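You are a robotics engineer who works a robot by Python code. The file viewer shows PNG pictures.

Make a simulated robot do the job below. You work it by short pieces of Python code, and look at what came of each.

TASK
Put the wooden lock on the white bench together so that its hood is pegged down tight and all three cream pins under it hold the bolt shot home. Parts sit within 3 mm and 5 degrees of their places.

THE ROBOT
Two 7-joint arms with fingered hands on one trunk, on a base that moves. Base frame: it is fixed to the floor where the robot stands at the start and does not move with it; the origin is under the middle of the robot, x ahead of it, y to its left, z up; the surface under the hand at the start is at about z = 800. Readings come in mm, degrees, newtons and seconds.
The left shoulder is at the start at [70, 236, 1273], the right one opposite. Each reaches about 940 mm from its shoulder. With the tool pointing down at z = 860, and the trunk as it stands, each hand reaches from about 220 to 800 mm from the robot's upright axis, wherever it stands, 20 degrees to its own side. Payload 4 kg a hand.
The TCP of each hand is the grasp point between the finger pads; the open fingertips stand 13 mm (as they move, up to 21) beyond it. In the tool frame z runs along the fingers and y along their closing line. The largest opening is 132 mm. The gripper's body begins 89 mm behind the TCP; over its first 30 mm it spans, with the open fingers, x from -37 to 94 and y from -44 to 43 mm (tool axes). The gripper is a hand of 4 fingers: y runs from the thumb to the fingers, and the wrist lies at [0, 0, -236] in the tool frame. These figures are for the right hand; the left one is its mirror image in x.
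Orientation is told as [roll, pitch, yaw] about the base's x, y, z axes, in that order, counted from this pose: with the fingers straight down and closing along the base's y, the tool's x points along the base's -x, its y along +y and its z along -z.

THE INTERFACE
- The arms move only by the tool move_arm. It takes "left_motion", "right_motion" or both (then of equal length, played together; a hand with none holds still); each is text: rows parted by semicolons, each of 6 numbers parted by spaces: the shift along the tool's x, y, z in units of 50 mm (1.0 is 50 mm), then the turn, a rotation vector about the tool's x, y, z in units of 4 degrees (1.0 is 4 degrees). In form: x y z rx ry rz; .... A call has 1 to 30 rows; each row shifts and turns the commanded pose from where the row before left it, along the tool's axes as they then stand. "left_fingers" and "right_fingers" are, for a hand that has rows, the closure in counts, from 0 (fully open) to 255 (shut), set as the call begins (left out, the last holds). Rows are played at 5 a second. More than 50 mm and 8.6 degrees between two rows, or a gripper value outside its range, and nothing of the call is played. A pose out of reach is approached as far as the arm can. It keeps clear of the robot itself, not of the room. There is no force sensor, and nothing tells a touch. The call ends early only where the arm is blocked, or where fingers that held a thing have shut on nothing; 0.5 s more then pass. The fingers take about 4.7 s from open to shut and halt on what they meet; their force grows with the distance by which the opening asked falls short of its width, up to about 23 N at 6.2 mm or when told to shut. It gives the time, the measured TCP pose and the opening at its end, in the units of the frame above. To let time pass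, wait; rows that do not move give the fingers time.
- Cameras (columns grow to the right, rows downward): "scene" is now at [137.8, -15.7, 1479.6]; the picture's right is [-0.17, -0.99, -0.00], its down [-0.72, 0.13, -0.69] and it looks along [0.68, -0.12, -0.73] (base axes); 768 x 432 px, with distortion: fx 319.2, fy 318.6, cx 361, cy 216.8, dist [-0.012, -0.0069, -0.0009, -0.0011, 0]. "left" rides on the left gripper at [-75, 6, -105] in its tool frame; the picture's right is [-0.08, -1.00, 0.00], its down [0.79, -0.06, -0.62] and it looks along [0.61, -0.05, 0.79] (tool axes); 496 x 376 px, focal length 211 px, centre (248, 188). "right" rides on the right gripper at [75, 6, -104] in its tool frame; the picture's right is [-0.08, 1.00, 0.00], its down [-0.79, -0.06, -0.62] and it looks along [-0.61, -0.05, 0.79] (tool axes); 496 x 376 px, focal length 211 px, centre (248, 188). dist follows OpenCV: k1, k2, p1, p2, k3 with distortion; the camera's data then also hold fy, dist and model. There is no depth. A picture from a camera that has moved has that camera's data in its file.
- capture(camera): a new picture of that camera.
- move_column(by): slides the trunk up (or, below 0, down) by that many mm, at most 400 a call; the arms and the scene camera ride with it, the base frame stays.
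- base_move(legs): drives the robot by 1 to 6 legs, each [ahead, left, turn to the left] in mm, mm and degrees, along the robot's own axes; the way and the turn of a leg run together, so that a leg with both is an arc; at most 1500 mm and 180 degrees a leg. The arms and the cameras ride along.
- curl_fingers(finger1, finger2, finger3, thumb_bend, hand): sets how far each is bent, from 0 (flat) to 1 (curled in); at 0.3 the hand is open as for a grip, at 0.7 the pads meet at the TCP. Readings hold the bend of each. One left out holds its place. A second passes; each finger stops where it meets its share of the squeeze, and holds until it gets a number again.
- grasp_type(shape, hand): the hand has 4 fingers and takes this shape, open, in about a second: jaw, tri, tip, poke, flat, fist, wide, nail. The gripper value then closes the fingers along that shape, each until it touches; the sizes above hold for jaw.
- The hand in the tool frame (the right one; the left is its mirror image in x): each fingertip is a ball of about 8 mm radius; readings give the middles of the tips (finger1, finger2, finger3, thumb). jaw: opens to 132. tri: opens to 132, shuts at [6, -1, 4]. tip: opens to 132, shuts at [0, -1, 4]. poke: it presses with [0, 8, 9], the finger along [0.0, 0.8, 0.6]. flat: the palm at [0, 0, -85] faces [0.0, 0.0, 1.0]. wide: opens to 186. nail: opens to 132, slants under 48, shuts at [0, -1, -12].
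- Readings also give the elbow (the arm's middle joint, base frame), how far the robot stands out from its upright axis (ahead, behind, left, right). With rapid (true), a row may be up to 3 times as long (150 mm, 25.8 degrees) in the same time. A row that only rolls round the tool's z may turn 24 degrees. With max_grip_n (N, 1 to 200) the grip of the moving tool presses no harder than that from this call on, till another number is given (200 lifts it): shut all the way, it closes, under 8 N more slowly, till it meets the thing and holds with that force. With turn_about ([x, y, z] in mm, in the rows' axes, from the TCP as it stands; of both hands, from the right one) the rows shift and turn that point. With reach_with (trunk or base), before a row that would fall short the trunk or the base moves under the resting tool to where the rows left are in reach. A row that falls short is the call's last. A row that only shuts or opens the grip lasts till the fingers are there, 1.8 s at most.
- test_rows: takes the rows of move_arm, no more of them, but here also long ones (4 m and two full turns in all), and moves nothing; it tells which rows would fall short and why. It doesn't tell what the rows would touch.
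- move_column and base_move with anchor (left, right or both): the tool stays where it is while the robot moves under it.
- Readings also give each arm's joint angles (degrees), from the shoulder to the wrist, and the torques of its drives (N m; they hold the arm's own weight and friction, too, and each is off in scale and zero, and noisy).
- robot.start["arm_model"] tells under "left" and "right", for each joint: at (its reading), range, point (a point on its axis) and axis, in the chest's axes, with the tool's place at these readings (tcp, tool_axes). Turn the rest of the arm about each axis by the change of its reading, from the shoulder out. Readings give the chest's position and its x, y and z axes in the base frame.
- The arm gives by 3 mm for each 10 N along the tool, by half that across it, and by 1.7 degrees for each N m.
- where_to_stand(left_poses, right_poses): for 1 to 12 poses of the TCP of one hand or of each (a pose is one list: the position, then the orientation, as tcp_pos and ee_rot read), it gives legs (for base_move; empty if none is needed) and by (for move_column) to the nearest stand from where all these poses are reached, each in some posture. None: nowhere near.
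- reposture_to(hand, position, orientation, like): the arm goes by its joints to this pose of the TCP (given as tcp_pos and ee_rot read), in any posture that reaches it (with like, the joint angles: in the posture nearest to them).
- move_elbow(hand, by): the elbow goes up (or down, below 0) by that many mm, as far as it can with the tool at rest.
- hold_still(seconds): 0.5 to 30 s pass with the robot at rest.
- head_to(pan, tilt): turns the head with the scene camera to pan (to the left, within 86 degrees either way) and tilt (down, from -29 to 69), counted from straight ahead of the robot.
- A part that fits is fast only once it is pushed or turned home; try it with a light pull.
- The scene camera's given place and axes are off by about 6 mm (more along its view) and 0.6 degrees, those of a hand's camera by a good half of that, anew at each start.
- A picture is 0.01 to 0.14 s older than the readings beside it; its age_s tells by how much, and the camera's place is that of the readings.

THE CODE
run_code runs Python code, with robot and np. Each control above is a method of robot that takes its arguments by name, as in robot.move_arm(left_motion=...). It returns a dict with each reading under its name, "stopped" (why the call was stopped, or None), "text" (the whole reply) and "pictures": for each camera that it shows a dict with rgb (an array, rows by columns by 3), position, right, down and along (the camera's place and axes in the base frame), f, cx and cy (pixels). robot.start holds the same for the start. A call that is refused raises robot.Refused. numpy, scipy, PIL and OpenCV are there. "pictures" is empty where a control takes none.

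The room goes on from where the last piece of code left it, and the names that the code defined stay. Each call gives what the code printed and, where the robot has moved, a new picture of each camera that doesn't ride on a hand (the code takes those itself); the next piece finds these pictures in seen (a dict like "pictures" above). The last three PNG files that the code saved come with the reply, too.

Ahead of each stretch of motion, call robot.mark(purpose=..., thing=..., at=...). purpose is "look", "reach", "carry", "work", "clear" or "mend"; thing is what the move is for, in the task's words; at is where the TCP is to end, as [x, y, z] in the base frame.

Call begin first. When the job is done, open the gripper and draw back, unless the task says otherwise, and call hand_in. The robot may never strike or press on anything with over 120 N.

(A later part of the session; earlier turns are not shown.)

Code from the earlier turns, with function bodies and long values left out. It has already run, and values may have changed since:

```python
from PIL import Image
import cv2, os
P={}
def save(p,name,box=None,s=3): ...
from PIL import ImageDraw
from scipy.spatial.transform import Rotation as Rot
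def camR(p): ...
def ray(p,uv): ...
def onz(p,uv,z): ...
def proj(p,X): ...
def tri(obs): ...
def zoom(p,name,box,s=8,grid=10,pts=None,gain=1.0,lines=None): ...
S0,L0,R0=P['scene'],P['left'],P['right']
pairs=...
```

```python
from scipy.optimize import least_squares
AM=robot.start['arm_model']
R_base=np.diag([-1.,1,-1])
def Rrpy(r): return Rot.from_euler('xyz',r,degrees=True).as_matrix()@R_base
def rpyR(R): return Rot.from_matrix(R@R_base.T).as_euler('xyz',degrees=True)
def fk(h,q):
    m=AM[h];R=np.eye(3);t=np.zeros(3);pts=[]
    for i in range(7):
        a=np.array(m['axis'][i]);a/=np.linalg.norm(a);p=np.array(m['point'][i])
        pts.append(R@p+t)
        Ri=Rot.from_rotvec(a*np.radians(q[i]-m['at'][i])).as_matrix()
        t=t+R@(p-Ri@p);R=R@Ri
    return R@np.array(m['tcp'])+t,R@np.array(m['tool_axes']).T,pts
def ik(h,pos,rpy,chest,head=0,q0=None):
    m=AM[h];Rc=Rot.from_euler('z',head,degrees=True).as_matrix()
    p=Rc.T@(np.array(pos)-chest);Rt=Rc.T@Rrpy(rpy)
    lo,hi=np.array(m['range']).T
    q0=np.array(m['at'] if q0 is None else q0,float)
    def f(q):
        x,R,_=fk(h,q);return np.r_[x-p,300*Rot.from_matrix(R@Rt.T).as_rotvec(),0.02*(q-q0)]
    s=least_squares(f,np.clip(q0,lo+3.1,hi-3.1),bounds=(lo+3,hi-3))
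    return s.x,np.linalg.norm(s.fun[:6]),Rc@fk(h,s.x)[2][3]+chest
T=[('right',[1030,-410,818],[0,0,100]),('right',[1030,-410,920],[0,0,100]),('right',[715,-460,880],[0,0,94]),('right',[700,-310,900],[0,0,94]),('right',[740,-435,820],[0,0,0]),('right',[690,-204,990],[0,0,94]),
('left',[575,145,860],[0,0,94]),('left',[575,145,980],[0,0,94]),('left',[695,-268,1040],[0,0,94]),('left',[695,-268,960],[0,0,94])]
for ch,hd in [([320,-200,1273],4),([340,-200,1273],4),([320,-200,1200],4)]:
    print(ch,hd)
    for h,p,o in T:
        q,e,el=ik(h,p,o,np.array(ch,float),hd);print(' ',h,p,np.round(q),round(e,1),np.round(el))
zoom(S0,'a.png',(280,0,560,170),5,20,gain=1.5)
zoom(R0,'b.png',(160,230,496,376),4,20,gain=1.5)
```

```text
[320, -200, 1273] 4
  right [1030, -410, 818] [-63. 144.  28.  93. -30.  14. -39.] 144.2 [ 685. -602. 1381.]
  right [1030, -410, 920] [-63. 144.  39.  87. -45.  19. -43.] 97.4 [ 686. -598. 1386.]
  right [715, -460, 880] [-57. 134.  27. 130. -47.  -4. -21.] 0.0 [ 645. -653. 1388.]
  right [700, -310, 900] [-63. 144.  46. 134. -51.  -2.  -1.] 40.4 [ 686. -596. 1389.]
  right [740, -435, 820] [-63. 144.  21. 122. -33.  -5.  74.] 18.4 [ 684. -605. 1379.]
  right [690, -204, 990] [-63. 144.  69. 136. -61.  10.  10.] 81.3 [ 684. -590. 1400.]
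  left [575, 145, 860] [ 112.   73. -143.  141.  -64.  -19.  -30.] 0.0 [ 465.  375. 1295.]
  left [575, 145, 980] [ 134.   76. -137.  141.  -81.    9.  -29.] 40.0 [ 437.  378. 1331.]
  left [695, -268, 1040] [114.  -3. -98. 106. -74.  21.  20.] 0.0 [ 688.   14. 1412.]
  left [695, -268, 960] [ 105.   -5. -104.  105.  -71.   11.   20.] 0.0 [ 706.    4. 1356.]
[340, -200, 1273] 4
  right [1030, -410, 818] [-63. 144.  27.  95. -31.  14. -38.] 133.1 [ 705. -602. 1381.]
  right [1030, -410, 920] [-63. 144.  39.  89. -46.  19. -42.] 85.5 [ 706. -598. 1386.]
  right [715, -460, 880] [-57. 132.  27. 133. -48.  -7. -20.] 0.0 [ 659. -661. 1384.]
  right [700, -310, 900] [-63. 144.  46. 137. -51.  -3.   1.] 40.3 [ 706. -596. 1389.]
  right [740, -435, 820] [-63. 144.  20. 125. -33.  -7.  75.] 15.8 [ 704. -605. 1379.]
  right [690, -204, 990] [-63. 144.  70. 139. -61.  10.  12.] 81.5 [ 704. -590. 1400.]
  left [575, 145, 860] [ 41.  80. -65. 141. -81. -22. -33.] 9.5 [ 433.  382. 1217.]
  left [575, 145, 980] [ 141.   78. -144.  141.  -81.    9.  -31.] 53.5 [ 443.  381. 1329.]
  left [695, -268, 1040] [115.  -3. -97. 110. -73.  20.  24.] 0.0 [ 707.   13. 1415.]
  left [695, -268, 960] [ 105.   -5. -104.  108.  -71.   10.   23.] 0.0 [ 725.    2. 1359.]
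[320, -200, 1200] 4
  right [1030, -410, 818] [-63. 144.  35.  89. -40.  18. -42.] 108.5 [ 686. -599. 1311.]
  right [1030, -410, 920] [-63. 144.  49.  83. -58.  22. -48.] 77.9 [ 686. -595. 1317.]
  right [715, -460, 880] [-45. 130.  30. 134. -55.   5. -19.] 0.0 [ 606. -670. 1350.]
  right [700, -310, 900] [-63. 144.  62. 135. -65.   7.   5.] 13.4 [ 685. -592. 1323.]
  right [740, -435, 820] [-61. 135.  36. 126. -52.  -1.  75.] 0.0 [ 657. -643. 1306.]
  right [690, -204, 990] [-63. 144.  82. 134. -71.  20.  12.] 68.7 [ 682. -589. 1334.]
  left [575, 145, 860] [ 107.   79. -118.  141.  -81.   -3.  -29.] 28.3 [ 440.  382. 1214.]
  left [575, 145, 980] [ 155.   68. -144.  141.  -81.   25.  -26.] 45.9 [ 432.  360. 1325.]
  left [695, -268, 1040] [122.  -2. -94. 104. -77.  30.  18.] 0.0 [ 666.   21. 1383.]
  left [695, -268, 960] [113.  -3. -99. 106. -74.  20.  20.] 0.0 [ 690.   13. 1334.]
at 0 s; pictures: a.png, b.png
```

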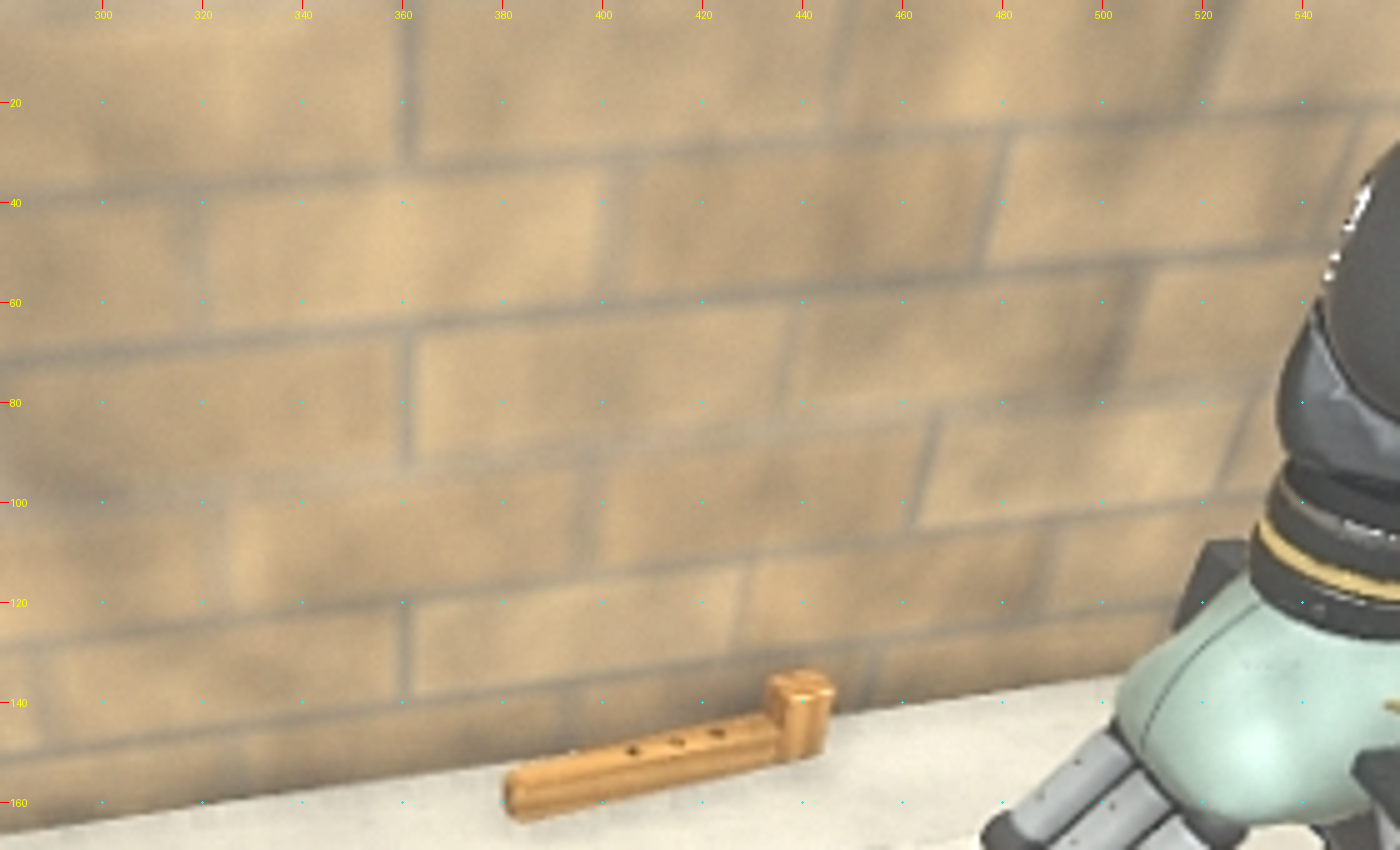

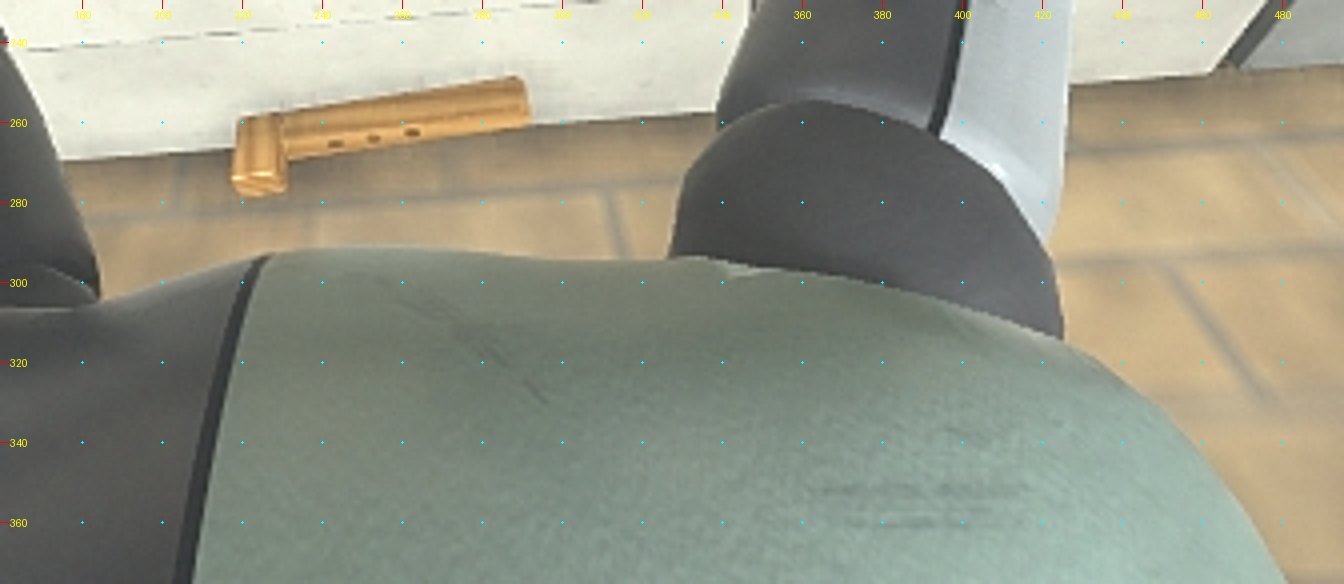

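```python
for a,b in [((426,130.5),(238,280)),((454,128),(204,282)),((393,136),(311,277)),((361,140),(311,277)),((324,145),(311,277)),((485,125),(238,280)),((426,130.5),(311,277))]:
    print(a,b,*tri([(S0,a),(R0,b)]))
print('back edge',onz(R0,(230,266),800),onz(R0,(330,258),800),onz(S0,(450,142.5),800))
qn=[100,30,-100,110,-60,0,0]
for ch,hd in [([300,-200,1273],4),([340,-200,1273],4),([320,-150,1350],4),([380,-150,1350],4)]:
    print(ch,hd)
    for h,p,o in T:
        q,e,el=ik(h,p,o,np.array(ch,float),hd,qn);print(' ',h,p,np.round(q),round(e,1),np.round(el))
```

```text
(426, 130.5) (238, 280) [1133.12 -434.98  824.85] [11.01, 11.01]
(454, 128) (204, 282) [1188.35 -574.77  792.95] [7.39, 7.39]
(393, 136) (311, 277) [ 882.35 -235.45  970.09] [18.31, 18.31]
(361, 140) (311, 277) [1098.31 -182.67  838.91] [6.42, 6.42]
(324, 145) (311, 277) [1521.18  -74.22  580.92] [19.09, 19.09]
(485, 125) (238, 280) [ 679.03 -376.78 1094.61] [30.41, 30.41]
(426, 130.5) (311, 277) [ 735.95 -270.6  1060.81] [27.82, 27.82]
back edge [1062.15 -452.87  800.  ] [1041.22 -116.75  800.  ] [1094.76 -523.92  800.  ]
[300, -200, 1273] 4
  right [1030, -410, 818] [  82.    3. -144.   19.  -54.   45.  -60.] 5.7 [ 722. -407. 1199.]
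  right [1030, -410, 920] [  97.    8. -144.   36.  -58.   46.  -58.] 0.1 [ 730. -434. 1292.]
  right [715, -460, 880] [  98.   60. -116.  124.  -71.   -8.  -27.] 0.0 [ 601. -700. 1287.]
  right [700, -310, 900] [  98.   34. -112.  125.  -71.   -4.   -1.] 0.0 [ 697. -576. 1306.]
  right [740, -435, 820] [  85.   53. -111.  114.  -68.  -13.   63.] 0.0 [ 632. -671. 1243.]
  right [690, -204, 990] [ 107.   17. -102.  121.  -76.   10.   13.] 0.0 [ 715. -481. 1365.]
  left [575, 145, 860] [  92.   75. -117.  138.  -72.  -18.  -31.] 0.0 [ 441.  377. 1262.]
  left [575, 145, 980] [ 130.   74. -132.  141.  -81.    8.  -27.] 26.1 [ 428.  375. 1333.]
  left [695, -268, 1040] [110.  -3. -96. 102. -79.  19.  15.] 0.0 [ 676.   16. 1391.]
  left [695, -268, 960] [ 102.   -4. -102.  101.  -75.    9.   15.] 0.0 [ 690.    9. 1338.]
[340, -200, 1273] 4
  right [1030, -410, 818] [  92.   14. -142.   49.  -48.   32.  -48.] 0.0 [ 768. -468. 1263.]
  right [1030, -410, 920] [ 103.   18. -136.   58.  -59.   32.  -52.] 0.0 [ 761. -490. 1328.]
  right [715, -460, 880] [  97.   63. -116.  132.  -72.  -11.  -23.] 0.0 [ 626. -712. 1282.]
  right [700, -310, 900] [  98.   33. -113.  132.  -72.   -7.    7.] 0.0 [ 738. -574. 1305.]
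  right [740, -435, 820] [  85.   55. -113.  121.  -68.  -16.   67.] 0.0 [ 660. -682. 1243.]
  right [690, -204, 990] [ 107.   16. -101.  128.  -75.    9.   21.] 0.0 [ 755. -473. 1369.]
  left [575, 145, 860] [ 41.  80. -65. 141. -81. -22. -33.] 9.5 [ 433.  382. 1217.]
  left [575, 145, 980] [ 141.   78. -144.  141.  -81.    9.  -31.] 53.5 [ 443.  381. 1329.]
  left [695, -268, 1040] [111.  -3. -94. 109. -78.  18.  23.] 0.0 [ 715.   15. 1395.]
  left [695, -268, 960] [ 102.   -5. -101.  108.  -75.    8.   22.] 0.0 [ 730.    6. 1339.]
[320, -150, 1350] 4
  right [1030, -410, 818] [  74.    7. -144.   16.  -46.   43.  -60.] 7.5 [ 729. -381. 1229.]
  right [1030, -410, 920] [  92.   15. -144.   42.  -50.   38.  -55.] 0.0 [ 747. -428. 1341.]
  right [715, -460, 880] [  90.   65. -123.  119.  -61.  -15.  -41.] 0.0 [ 591. -672. 1333.]
  right [700, -310, 900] [  90.   41. -119.  124.  -65.  -16.  -10.] 0.0 [ 697. -565. 1335.]
  right [740, -435, 820] [  75.   57. -114.  108.  -57.  -18.   51.] 0.0 [ 622. -642. 1286.]
  right [690, -204, 990] [  99.   24. -110.  126.  -72.   -3.   11.] 0.0 [ 737. -468. 1391.]
  left [575, 145, 860] [  83.   61. -127.  133.  -58.  -31.  -26.] 0.0 [ 533.  395. 1308.]
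  left [575, 145, 980] [  86.   68. -103.  141.  -81.  -11.  -17.] 30.3 [ 507.  410. 1331.]
  left [695, -268, 1040] [ 102.  -12. -100.   95.  -76.   11.   18.] 0.0 [ 702.   10. 1414.]
  left [695, -268, 960] [  93.  -14. -107.   91.  -73.    3.   15.] 0.0 [ 706.    2. 1358.]
[380, -150, 1350] 4
  right [1030, -410, 818] [  85.   21. -138.   53.  -45.   23.  -52.] 0.0 [ 796. -463. 1298.]
  right [1030, -410, 920] [  96.   28. -131.   66.  -57.   20.  -55.] 0.0 [ 789. -501. 1365.]
  right [715, -460, 880] [  87.   72. -123.  128.  -61.  -22.  -39.] 0.0 [ 617. -691. 1327.]
  right [700, -310, 900] [  88.   40. -121.  133.  -66.  -23.   -1.] 0.0 [ 757. -564. 1325.]
  right [740, -435, 820] [  75.   62. -118.  117.  -55.  -24.   53.] 0.0 [ 659. -660. 1288.]
  right [690, -204, 990] [  99.   20. -110.  136.  -72.   -6.   24.] 0.0 [ 802. -447. 1392.]
  left [575, 145, 860] [  78.   66. -129.  140.  -56.  -40.  -27.] 0.0 [ 562.  409. 1298.]
  left [575, 145, 980] [ 74.  73. -96. 141. -81. -12. -23.] 69.6 [ 532.  422. 1311.]
  left [695, -268, 1040] [102. -14. -98. 105. -76.   9.  29.] 0.0 [ 760.    1. 1416.]
  left [695, -268, 960] [  92.  -15. -106.  100.  -73.   -1.   25.] 0.0 [ 764.   -7. 1355.]
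at 0 s; pictures: none, as the robot has not moved
```

```python
T=[('right',[1028,-410,818],[0,0,100]),('right',[715,-480,890],[0,0,94]),('right',[700,-310,900],[0,0,94]),('right',[740,-435,820],[0,0,0]),('right',[740,-435,980],[0,0,30]),('right',[696,-204,1000],[0,0,94]),
('left',[585,148,860],[0,0,94]),('left',[590,58,940],[0,0,94]),('left',[700,-268,1040],[0,0,94]),('left',[700,-268,960],[0,0,94])]
def rodr(a,th):
    K=np.array([[0,-a[2],a[1]],[a[2],0,-a[0]],[-a[1],a[0],0]]);return np.eye(3)+np.sin(th)*K+(1-np.cos(th))*K@K
AX={h:(np.array(AM[h]['axis'])/np.linalg.norm(AM[h]['axis'],axis=1)[:,None],np.array(AM[h]['point'])) for h in AM}
def fk(h,q):
    m=AM[h];R=np.eye(3);t=np.zeros(3);pts=[]
    for i in range(7):
        a=AX[h][0][i];p=AX[h][1][i];pts.append(R@p+t)
        Ri=rodr(a,np.radians(q[i]-m['at'][i]));t=t+R@(p-Ri@p);R=R@Ri
    return R@np.array(m['tcp'])+t,R@np.array(m['tool_axes']).T,pts
for ch,hd in [([290,-200,1273],12),([270,-200,1273],16),([290,-200,1310],14),([290,-170,1290],12)]:
    print(ch,hd)
    for h,p,o in T:
        q,e,el=ik(h,p,o,np.array(ch,float),hd,qn);print(' ',h,p,np.round(q),round(e,1),np.round(el))
```

```text
[290, -200, 1273] 12
  right [1028, -410, 818] [  89.   19. -144.   41.  -48.   38.  -51.] 0.0 [ 750. -441. 1246.]
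  right [715, -480, 890] [  96.   76. -112.  128.  -76.   -9.  -32.] 0.0 [ 580. -716. 1275.]
  right [700, -310, 900] [  99.   44. -114.  130.  -72.   -6.    1.] 0.0 [ 711. -577. 1302.]
  right [740, -435, 820] [  86.   64. -113.  118.  -67.  -14.   63.] 0.0 [ 639. -672. 1248.]
  right [740, -435, 980] [ 117.   67. -118.  130.  -81.    6.   43.] 0.0 [ 615. -686. 1335.]
  right [696, -204, 1000] [ 108.   27. -103.  125.  -77.   11.   15.] 0.0 [ 732. -481. 1369.]
  left [585, 148, 860] [  95.   60. -119.  129.  -69.  -13.  -32.] 0.0 [ 440.  367. 1276.]
  left [590, 58, 940] [ 104.   45. -111.  139.  -75.   -2.   -7.] 0.0 [ 514.  319. 1327.]
  left [700, -268, 1040] [111. -12. -97.  91. -78.  21.   6.] 0.0 [ 631.    9. 1391.]
  left [700, -268, 960] [ 102.  -13. -102.   90.  -75.   12.    6.] 0.0 [ 645.    4. 1338.]
[270, -200, 1273] 16
  right [1028, -410, 818] [  88.   23. -144.   37.  -48.   39.  -53.] 0.1 [ 744. -430. 1238.]
  right [715, -480, 890] [  95.   82. -111.  127.  -77.   -8.  -34.] 0.0 [ 569. -711. 1270.]
  right [700, -310, 900] [  99.   50. -114.  129.  -73.   -6.   -1.] 0.0 [ 701. -578. 1299.]
  right [740, -435, 820] [  86.   69. -113.  117.  -66.  -13.   62.] 0.0 [ 630. -667. 1251.]
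  right [740, -435, 980] [ 123.   71. -125.  128.  -81.    6.   40.] 0.0 [ 605. -681. 1335.]
  right [696, -204, 1000] [ 108.   33. -104.  125.  -78.   11.   14.] 0.0 [ 726. -482. 1365.]
  left [585, 148, 860] [  96.   51. -119.  123.  -68.   -9.  -33.] 0.0 [ 429.  355. 1284.]
  left [590, 58, 940] [ 104.   38. -111.  131.  -74.    0.  -11.] 0.0 [ 488.  310. 1331.]
  left [700, -268, 1040] [112. -18. -98.  82. -78.  23.  -1.] 0.0 [ 593.   -3. 1391.]
  left [700, -268, 960] [ 103.  -19. -104.   81.  -74.   15.   -1.] 0.0 [ 607.   -6. 1339.]
[290, -200, 1310] 14
  right [1028, -410, 818] [  85.   21. -144.   38.  -45.   37.  -50.] 0.0 [ 755. -435. 1258.]
  right [715, -480, 890] [  92.   78. -115.  126.  -70.  -13.  -35.] 0.0 [ 588. -712. 1301.]
  right [700, -310, 900] [  94.   46. -117.  128.  -69.  -12.   -1.] 0.0 [ 721. -571. 1317.]
  right [740, -435, 820] [  81.   65. -115.  115.  -61.  -17.   61.] 0.0 [ 648. -664. 1270.]
  right [740, -435, 980] [ 106.   71. -113.  129.  -81.   -0.   41.] 0.0 [ 622. -687. 1339.]
  right [696, -204, 1000] [ 104.   29. -106.  126.  -75.    5.   16.] 0.0 [ 746. -474. 1382.]
  left [585, 148, 860] [  92.   55. -122.  124.  -64.  -16.  -35.] 0.0 [ 448.  360. 1300.]
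  left [590, 58, 940] [  99.   41. -114.  134.  -72.   -7.  -10.] 0.0 [ 516.  315. 1343.]
  left [700, -268, 1040] [107. -15. -99.  89. -77.  17.   5.] 0.0 [ 630.    5. 1404.]
  left [700, -268, 960] [  98.  -17. -105.   86.  -73.    9.    3.] 0.0 [ 640.   -1. 1350.]
[290, -170, 1290] 12
  right [1028, -410, 818] [  87.   21. -144.   37.  -47.   39.  -54.] 0.1 [ 747. -421. 1246.]
  right [715, -480, 890] [  94.   81. -113.  125.  -74.  -10.  -39.] 0.0 [ 557. -699. 1285.]
  right [700, -310, 900] [  97.   50. -116.  130.  -71.   -9.   -4.] 0.0 [ 695. -575. 1307.]
  right [740, -435, 820] [  84.   68. -114.  116.  -63.  -15.   57.] 0.0 [ 621. -657. 1261.]
  right [740, -435, 980] [ 116.   72. -120.  128.  -81.    3.   36.] 0.0 [ 595. -674. 1337.]
  right [696, -204, 1000] [ 107.   32. -105.  128.  -77.    8.   13.] 0.0 [ 728. -479. 1374.]
  left [585, 148, 860] [  93.   54. -120.  129.  -67.  -16.  -26.] 0.0 [ 473.  381. 1287.]
  left [590, 58, 940] [ 101.   38. -112.  137.  -73.   -4.   -1.] 0.0 [ 545.  324. 1337.]
  left [700, -268, 1040] [110. -17. -98.  85. -78.  20.   6.] 0.0 [ 631.    8. 1395.]
  left [700, -268, 960] [ 100.  -19. -104.   84.  -74.   12.    5.] 0.0 [ 642.    3. 1342.]
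at 0 s; pictures: none, as the robot has not moved
```

```python
LOG={'start':dict(robot.start)}
PICS={'S0':S0,'L0':L0,'R0':R0}
def brief(r,hs=('left','right')):
    print('t',r.get('time_s'),'stopped',r.get('stopped'))
    for h in hs:
        print(h,r[h+'_tcp_pos'],r[h+'_ee_rot'],'gap',r[h+'_finger_gap'],r[h+'_shape'],'bend',r[h+'_bend']);print('   tips',r[h+'_fingertips']);print('   q',r[h+'_joint angles'],'tau',r[h+'_joint torques'])
q,e,el=ik('right',[574,-335,1050],[0,0,88],np.array([4,-1,1273.]),0,qn);print(q,e,el)
robot.mark(purpose='reach',thing='bolt',at=[1028,-410,818])
r=robot.reposture_to(hand='right',position=[574,-335,1050],orientation=[0,0,88],like=[float(v) for v in q])
print(r['text'])
def snap(name,cam):
    r=robot.capture(camera=cam);p=r['pictures'][cam];p['rd']={k:v for k,v in r.items() if k not in('pictures','text')};PICS[name]=p;return p
R1=snap('R1','right');S1=snap('S1','scene')
print(R1['rd'].keys())
save(R1,'r.png',None,2.5)
```

```text
[ 118.51   43.62 -120.71   87.15  -81.     20.84  -48.36] 0.011484116036437186 [ 314.39 -455.5  1389.48]
time_s: 6.9
left_tcp_pos: [472.6, 110.5, 1142.7]
left_ee_rot: [0.2, 0.1, 0.0]
left_finger_gap: 131.6
left_shape: jaw
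left_bend: [0.3, 0.3, 0.3, 0.3]
left_fingertips: [[-23.2, 74.0, 5.0], [0.2, 74.7, 5.5], [22.6, 73.7, 4.8], [0.3, -76.1, 3.6]]
left_joint angles: [134.7, 25.4, -114.4, 110.5, -72.8, 36.0, -98.1]
left_joint torques: [22.48, -1.52, 4.53, -4.36, -0.03, -0.03, -0.05]
left_elbow: [309.8, 359.9, 1492.9]
right_tcp_pos: [574.0, -333.9, 1048.8]
right_ee_rot: [0.1, 0.0, 88.0]
right_finger_gap: 132.2
right_shape: jaw
right_bend: [0.3, 0.3, 0.3, 0.3]
right_fingertips: [[23.3, 73.8, 4.7], [-0.1, 73.5, 5.2], [-23.1, 74.2, 4.2], [0.0, -74.6, 4.0]]
right_joint angles: [122.1, 42.9, -125.2, 89.0, -78.2, 23.1, -46.7]
right_joint torques: [18.45, -5.49, 7.37, -2.42, -0.07, -0.11, 0.11]
right_elbow: [309.2, -451.3, 1400.7]
trunk travel left (down, up): [-752.0, 188.0]
robot x, y, heading: [1.8, 2.2, -0.2]
stands out: [661.0, 288.0, 431.0, 539.0]
chest position: [4.6, -1.3, 1273.2]
chest axes: [[1.0, 0.0, -0.0036], [0.0, 1.0, 0.0008], [0.0036, -0.0008, 1.0]]
head pan, tilt: [-9.9, 46.4]
dict_keys(['stopped', 'taken'])
at 7 s; pictures: scene, r.png
```

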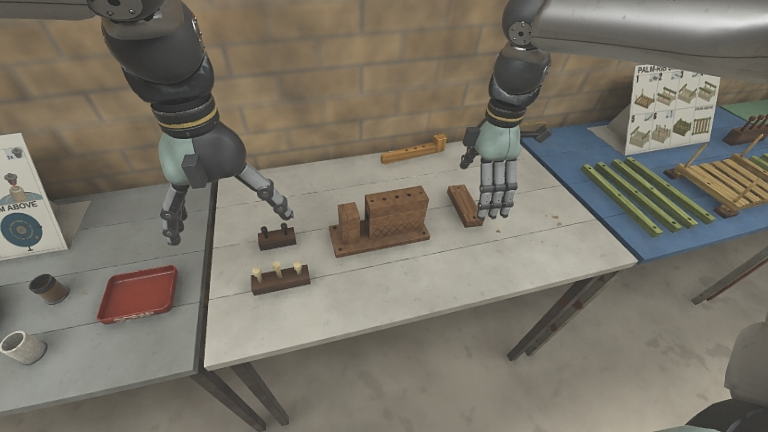

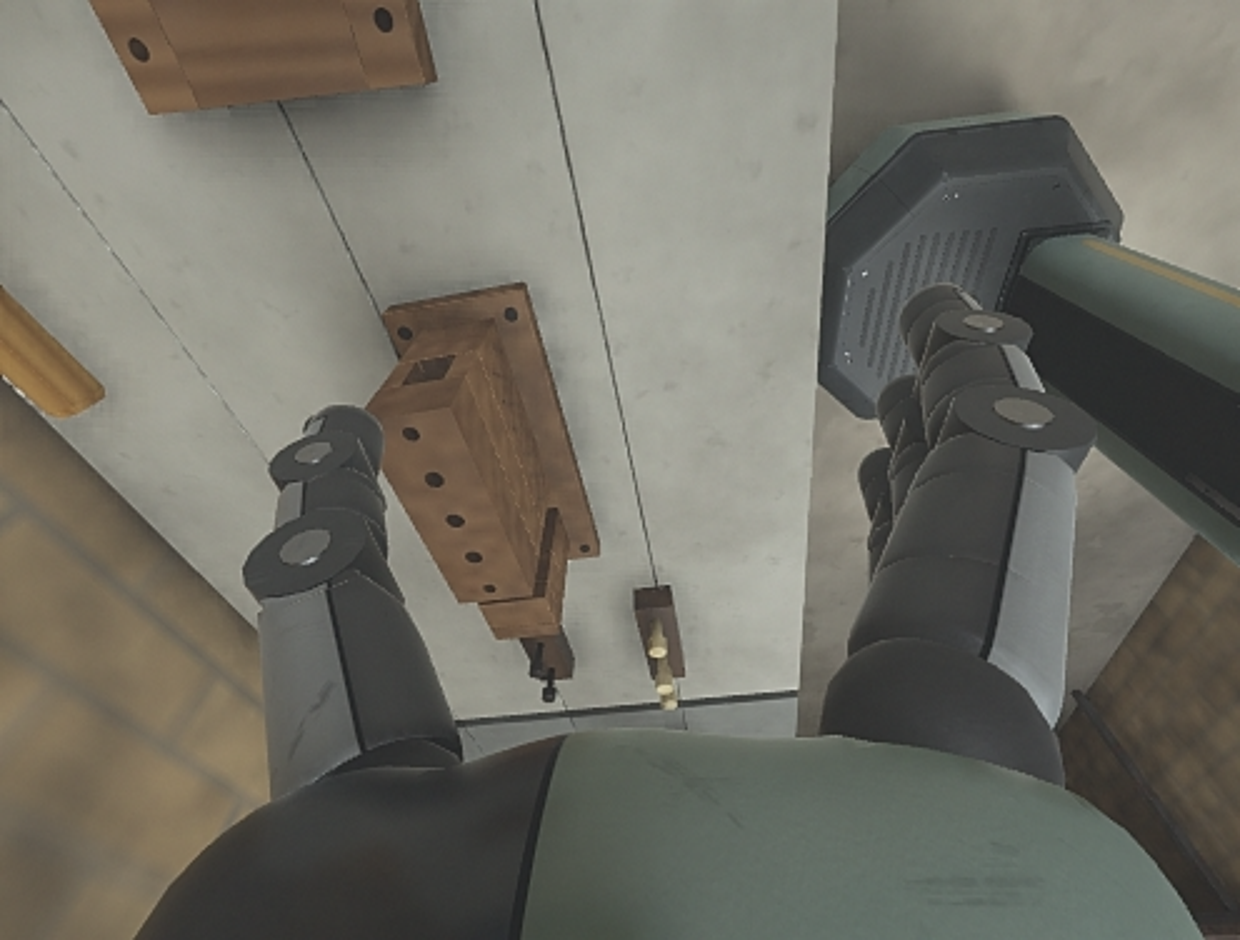

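```python
LOG['R1']=r
robot.mark(purpose='reach',thing='bolt',at=[1028,-410,818])
r=robot.base_move(legs=[[276,-245,12]])
print(r['text'])
LOG['S2']=r
S2=snap('S2','scene');R2=snap('R2','right');L2=snap('L2','left')
save(R2,'r.png',None,2.5);save(L2,'l.png',None,2.5)
```

```text
time_s: 9.7
left_tcp_pos: [739.5, -7.6, 1142.7]
left_ee_rot: [0.1, 0.2, 12.0]
left_finger_gap: 131.6
left_shape: jaw
left_bend: [0.3, 0.3, 0.3, 0.3]
left_fingertips: [[-23.2, 74.0, 5.0], [0.2, 74.7, 5.5], [22.6, 73.7, 4.8], [0.3, -76.1, 3.6]]
left_joint angles: [134.7, 25.4, -114.4, 110.4, -72.8, 36.0, -98.2]
left_joint torques: [23.54, -1.09, 4.82, -4.1, -0.16, 0.02, -0.01]
left_elbow: [526.1, 202.1, 1492.2]
right_tcp_pos: [930.1, -423.1, 1048.9]
right_ee_rot: [0.3, -0.2, 100.0]
right_finger_gap: 132.2
right_shape: jaw
right_bend: [0.3, 0.3, 0.3, 0.3]
right_fingertips: [[23.3, 73.8, 4.7], [-0.1, 73.5, 5.2], [-23.1, 74.2, 4.2], [0.0, -74.6, 4.0]]
right_joint angles: [122.0, 42.9, -125.3, 88.9, -78.2, 23.1, -46.8]
right_joint torques: [19.68, -4.49, 7.56, -2.04, -0.18, -0.25, 0.14]
right_elbow: [696.1, -592.8, 1400.2]
trunk travel left (down, up): [-751.0, 189.0]
robot x, y, heading: [298.5, -216.1, 12.0]
stands out: [662.0, 288.0, 430.0, 539.0]
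chest position: [303.9, -214.9, 1272.3]
chest axes: [[0.9781, 0.2079, -0.0046], [-0.2079, 0.9782, 0.0014], [0.0048, -0.0004, 1.0]]
head pan, tilt: [-9.9, 46.4]
at 10 s; pictures: scene, r.png, l.png
```

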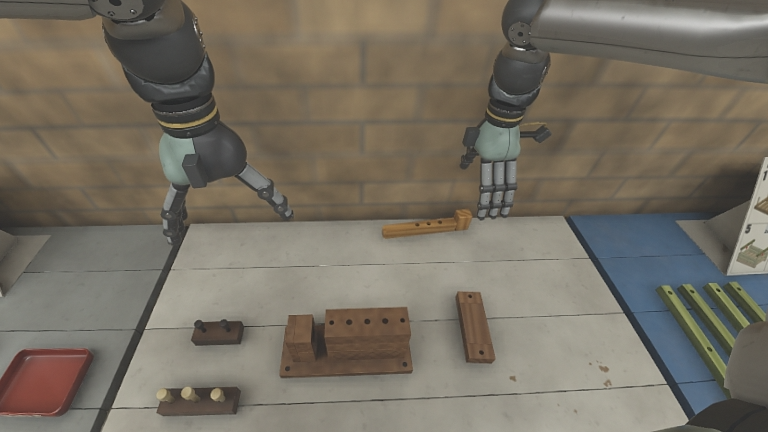

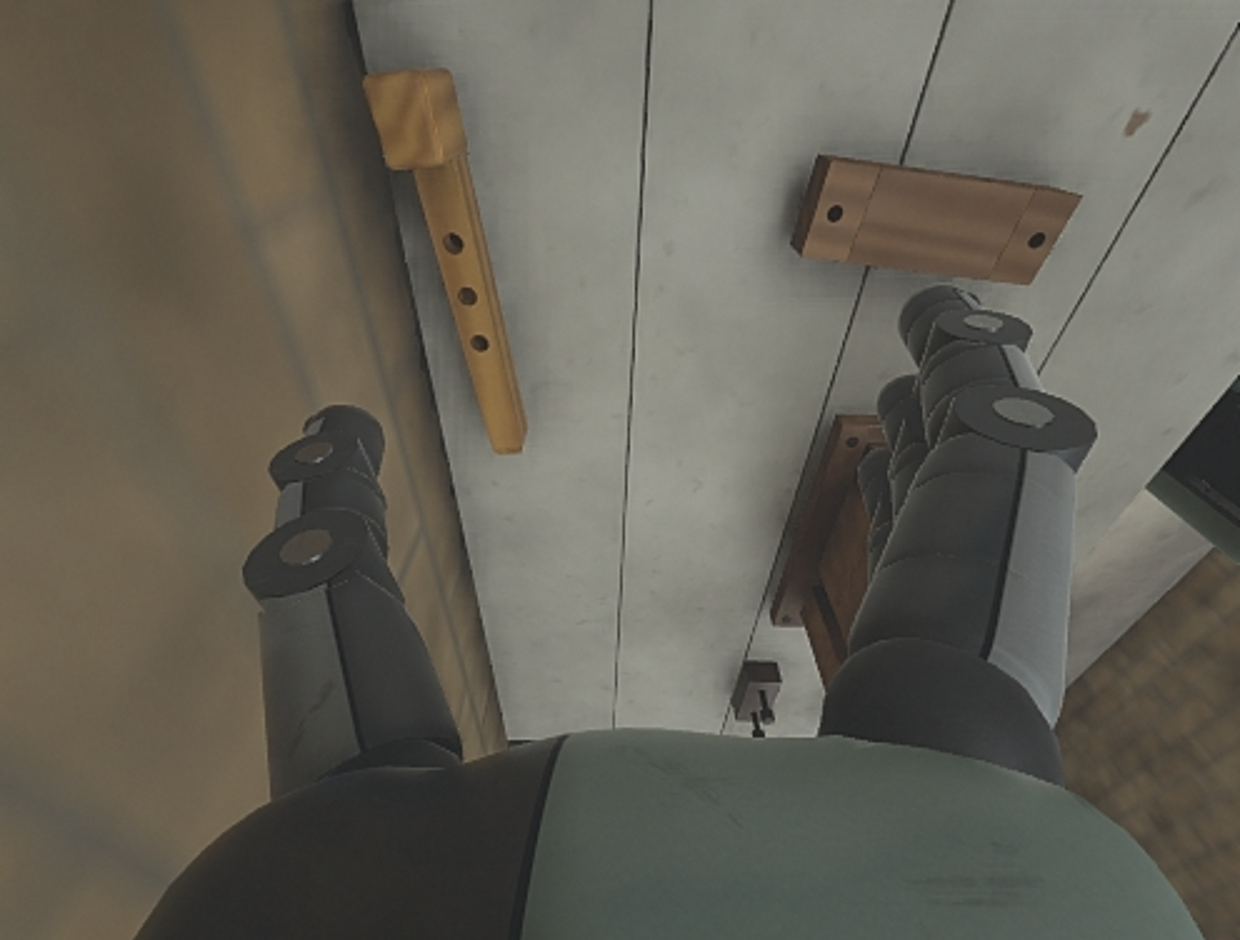

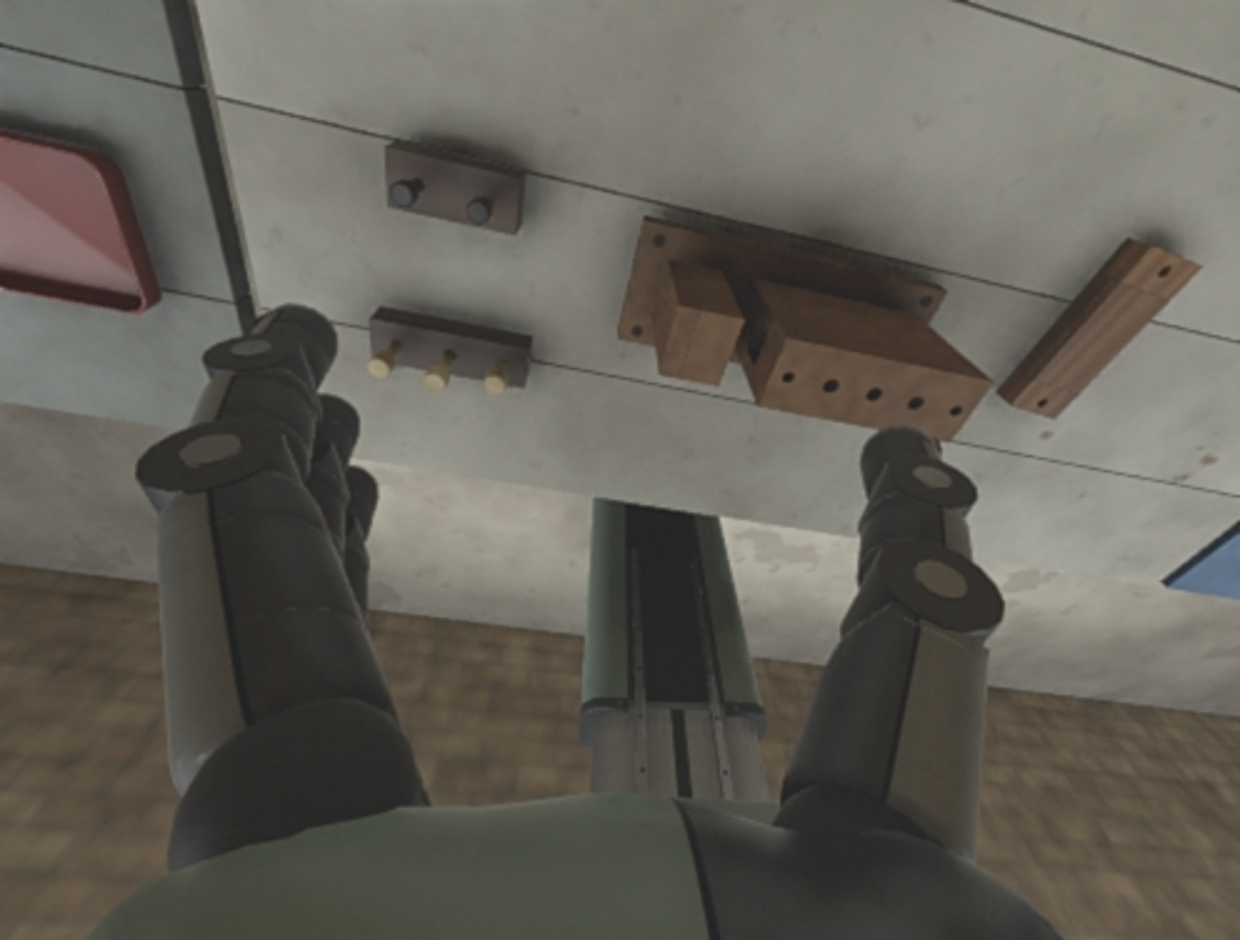

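```python
zoom(R1,'a.png',(140,105,250,265),8,10,gain=1.3)
zoom(R2,'b.png',(135,20,225,190),7,10,gain=1.3)
zoom(L2,'c.png',(140,50,225,165),10,10,gain=1.4)
for k in ['S0','S1','S2','R0','R1','R2','L0','L2']:
    p=PICS[k];print(k,p['position'],camR(p).round(4).tolist())
```

```text
S0 [ 137.8  -15.7 1479.6] [[-0.1723, -0.9851, -0.0002], [-0.7152, 0.1252, -0.6876], [0.6774, -0.1183, -0.726]]
S1 [ 138.3  -15.7 1479.3] [[-0.1723, -0.9851, -0.0001], [-0.7154, 0.1252, -0.6874], [0.6772, -0.1183, -0.7263]]
S2 [ 438.7 -201.3 1479.1] [[0.0362, -0.9993, -0.0006], [-0.7266, -0.0259, -0.6866], [0.6861, 0.0253, -0.727]]
R0 [ 410.1 -338.7 1207.1] [[0.0791, 0.9969, -0.0004], [0.7857, -0.0621, 0.6154], [0.6134, -0.049, -0.7882]]
R1 [ 564.8 -408.9 1155.5] [[-0.9938, 0.111, 0.0013], [0.0879, 0.7801, 0.6194], [0.0678, 0.6157, -0.7851]]
R2 [ 937.8 -497.4 1152.5] [[-0.9952, -0.0972, 0.0058], [-0.0728, 0.7834, 0.6173], [-0.0646, 0.614, -0.7867]]
L0 [ 545.9  116.7 1247.6] [[0.0776, -0.997, -0.0024], [-0.7832, -0.0624, 0.6187], [-0.617, -0.0462, -0.7857]]
L2 [ 810.7   13.9 1246.1] [[0.2816, -0.9595, -0.0017], [-0.7524, -0.2219, 0.6202], [-0.5955, -0.1733, -0.7845]]
at 10 s; pictures: a.png, b.png, c.png
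```

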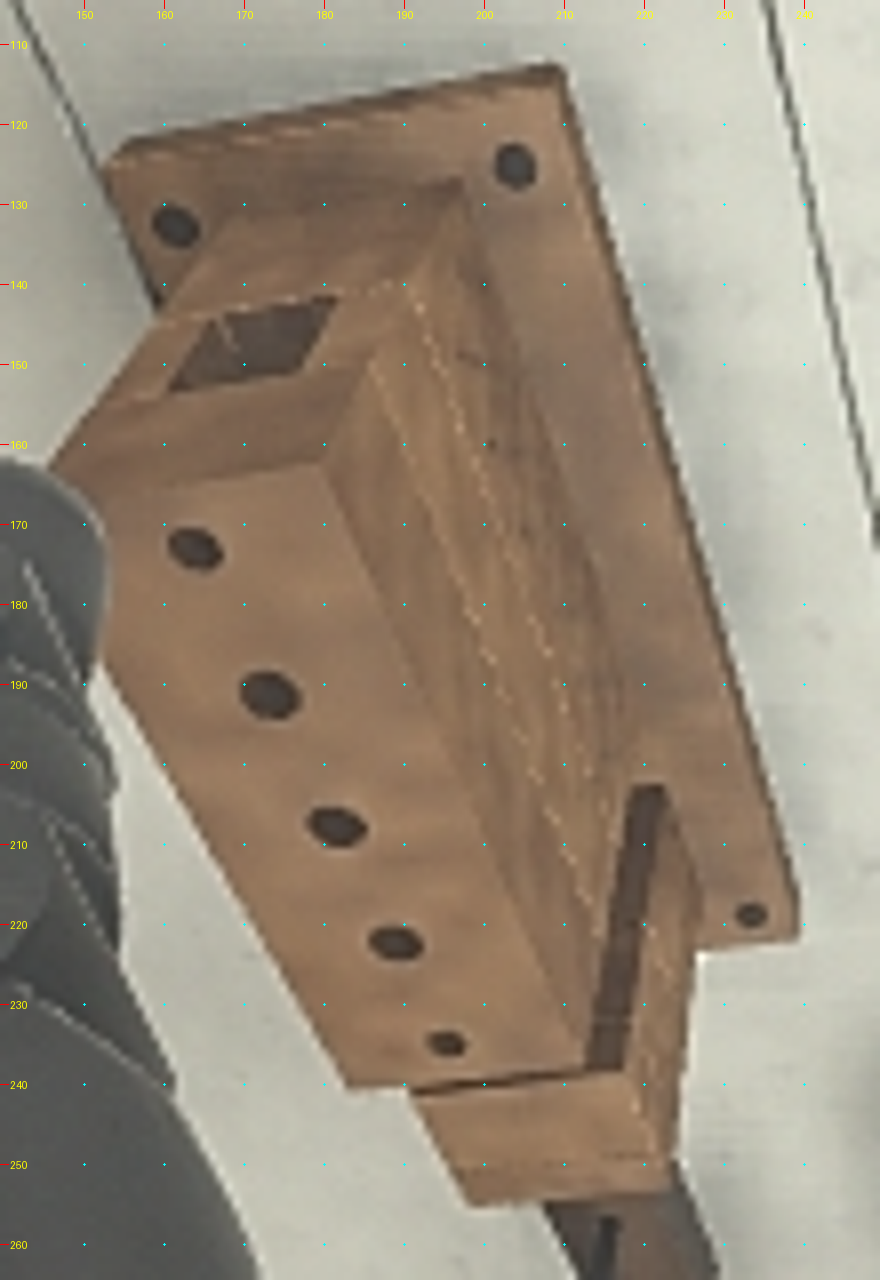

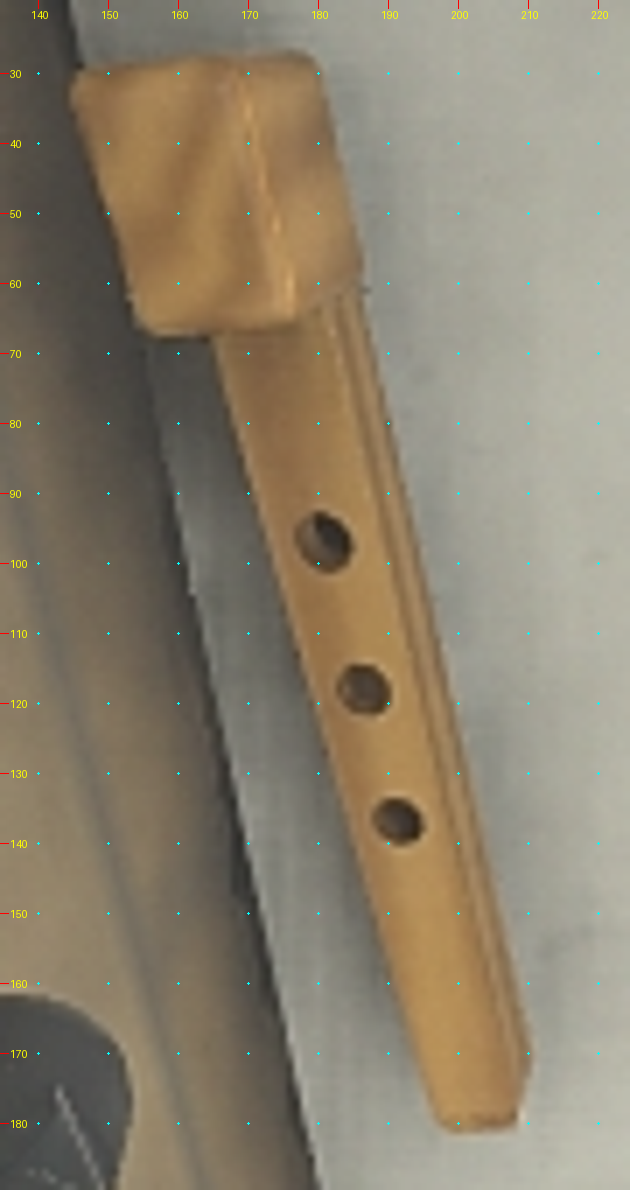

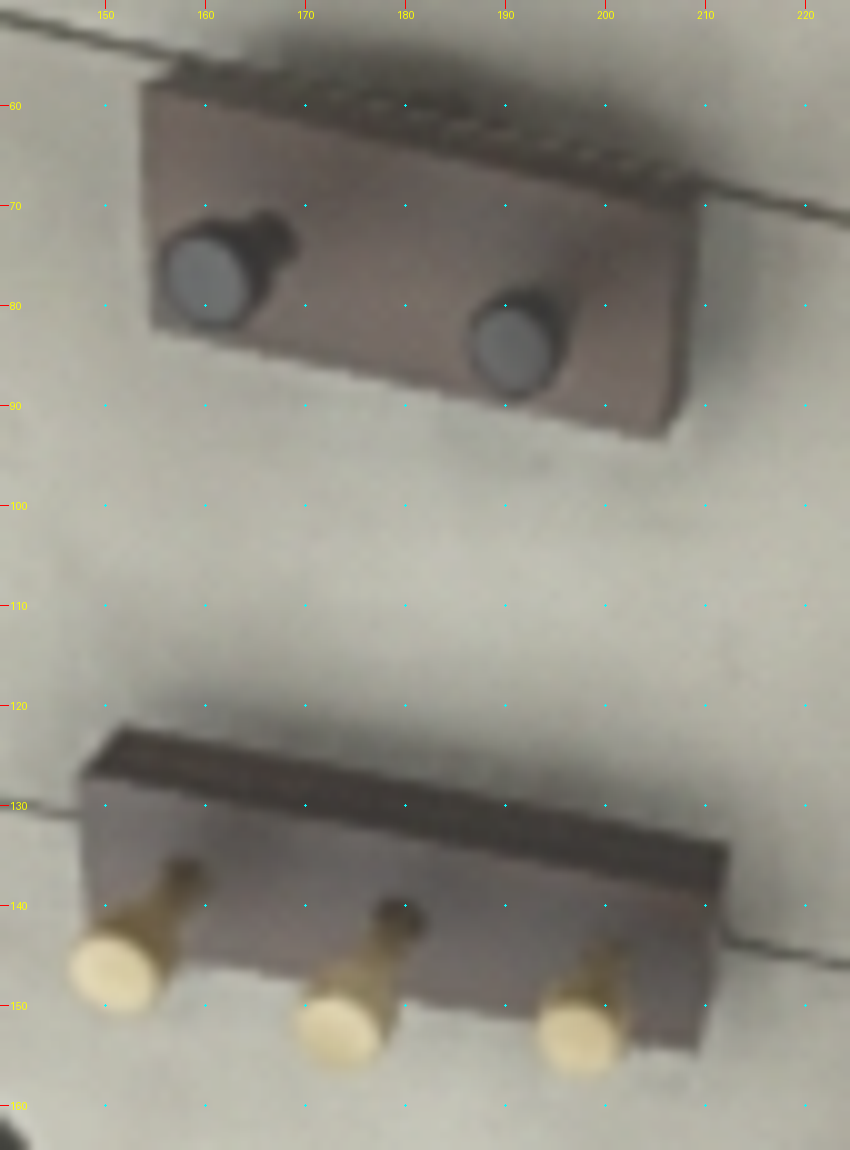

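```python
def gray(p): return p['rgb'].astype(float)@np.array([.299,.587,.114])
def blob(p,uv,rad=5,bright=False,frac=0.5):
    g=gray(p);s=6
    u0,v0=int(round(uv[0])),int(round(uv[1]))
    x0,y0=max(u0-rad,0),max(v0-rad,0)
    w=g[y0:v0+rad+1,x0:u0+rad+1]
    if bright: w=-w
    W=cv2.resize(w,None,fx=s,fy=s,interpolation=cv2.INTER_CUBIC)
    bg=np.median(np.r_[w[0],w[-1],w[:,0],w[:,-1]])
    cy,cx=int((uv[1]-y0+.5)*s),int((uv[0]-x0+.5)*s);k=int(1.5*s)
    sub=W[max(cy-k,0):cy+k,max(cx-k,0):cx+k];fg=np.percentile(sub,15)
    m=(W<fg+(bg-fg)*frac).astype(np.uint8);n,lab=cv2.connectedComponents(m)
    ls=lab[max(cy-k,0):cy+k,max(cx-k,0):cx+k];l=np.bincount(ls[ls>0]).argmax()
    ys,xs=np.nonzero(lab==l)
    return np.array([(xs.mean()+.5)/s-.5+x0,(ys.mean()+.5)/s-.5+y0]),2*np.sqrt(len(xs)/np.pi)/s
OBS={}
def add(pic,name,uv,rad=0,sig=None,**k):
    uv=np.array(uv,float)
    if rad:
        u,d=blob(PICS[pic],uv,rad,**k)
        if np.linalg.norm(u-uv)>1.5: print('moved',pic,name,uv,u,d)
        uv=u
    OBS[(pic,name)]=(uv,sig or (0.2 if rad else 0.5))
for n,uv in dict(h1=(371.7,200.6),h2=(383.7,198.6),h3=(396.3,196.3),h4=(408.4,194.3),h5=(420.2,192.3),sFR=(423.3,232.5),sFL=(339.8,248.8),sBL=(334.1,227.3),hoodF=(457.2,187.2)).items(): add('S0',n,uv,3)
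for n,uv in dict(b1=(406,149.7),b2=(414.8,147.9),b3=(422.8,146.1),baseFRbot=(428.8,239.1),baseFLbot=(335.6,257.5),topFR=(428.6,198.8),topBR=(420.7,185.2),topBL=(364.8,194.3)).items(): add('S0',n,uv)
for n,uv in dict(h5=(297.5,212.2),h4=(314.6,210.4),h3=(332.5,208.8),sFR=(282.3,162.7),hoodF=(221.2,217.4),hoodN=(213.7,178.2)).items(): add('R0',n,uv,4 if n!='hoodF' else 3)
for n,uv in dict(b1=(262.5,262.7),b2=(253,264.2),b3=(243.3,265.5),baseFRbot=(274.6,155.2),topFR=(290.3,202.6),topBR=(291.6,222.3)).items(): add('R0',n,uv)
f25=lambda x,y:((x+.5)/2.5-.5,(y+.5)/2.5-.5)
for n,uv in dict(h5=(163.9,173),h4=(173.1,191.4),h3=(181.5,207.8),h2=(189,222.3),h1=(195.3,234.9),sFR=(203.9,125.1),sBR=(161.5,132.8),sFL=(233.3,218.8)).items(): add('R1',n,uv,5)
add('R1','hoodF',f25(138,49),8);add('R1','hoodN',f25(383,20),8)
for n,uv in dict(topBL=(183,240.6),topFR=(179.6,162.2),baseFRbot=(209.4,112.3)).items(): add('R1',n,uv)
for n,uv in dict(hoodF=f25(835,213),hoodN=f25(1037,240)).items(): add('R2',n,uv,6)
add('R2','sBR',f25(852,441),4);add('R2','sBL',f25(787,619),3)
for n,uv in dict(b3=(180.7,97),b2=(186.4,118),b1=(191.4,136.9)).items(): add('R2',n,uv,0,0.3)
for n,uv in dict(h1=f25(788,377),h2=f25(830,385),h3=f25(874,394),h4=f25(915,403),h5=f25(955,410),sBL=f25(659,240),sFL=f25(637,330),sBR=f25(926,301),hoodF=f25(1164,271),hoodN=f25(1042,402)).items(): add('L2',n,uv,4 if n!='hoodN' else 3)
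zoom(S2,'a.png',(272,285,502,385),6,10,gain=1.3)
zoom(S2,'b.png',(150,310,250,422),10,10,gain=1.3)
zoom(S2,'c.png',(375,200,480,245),12,10,gain=1.3)
```

```text
at 10 s; pictures: a.png, b.png, c.png
```

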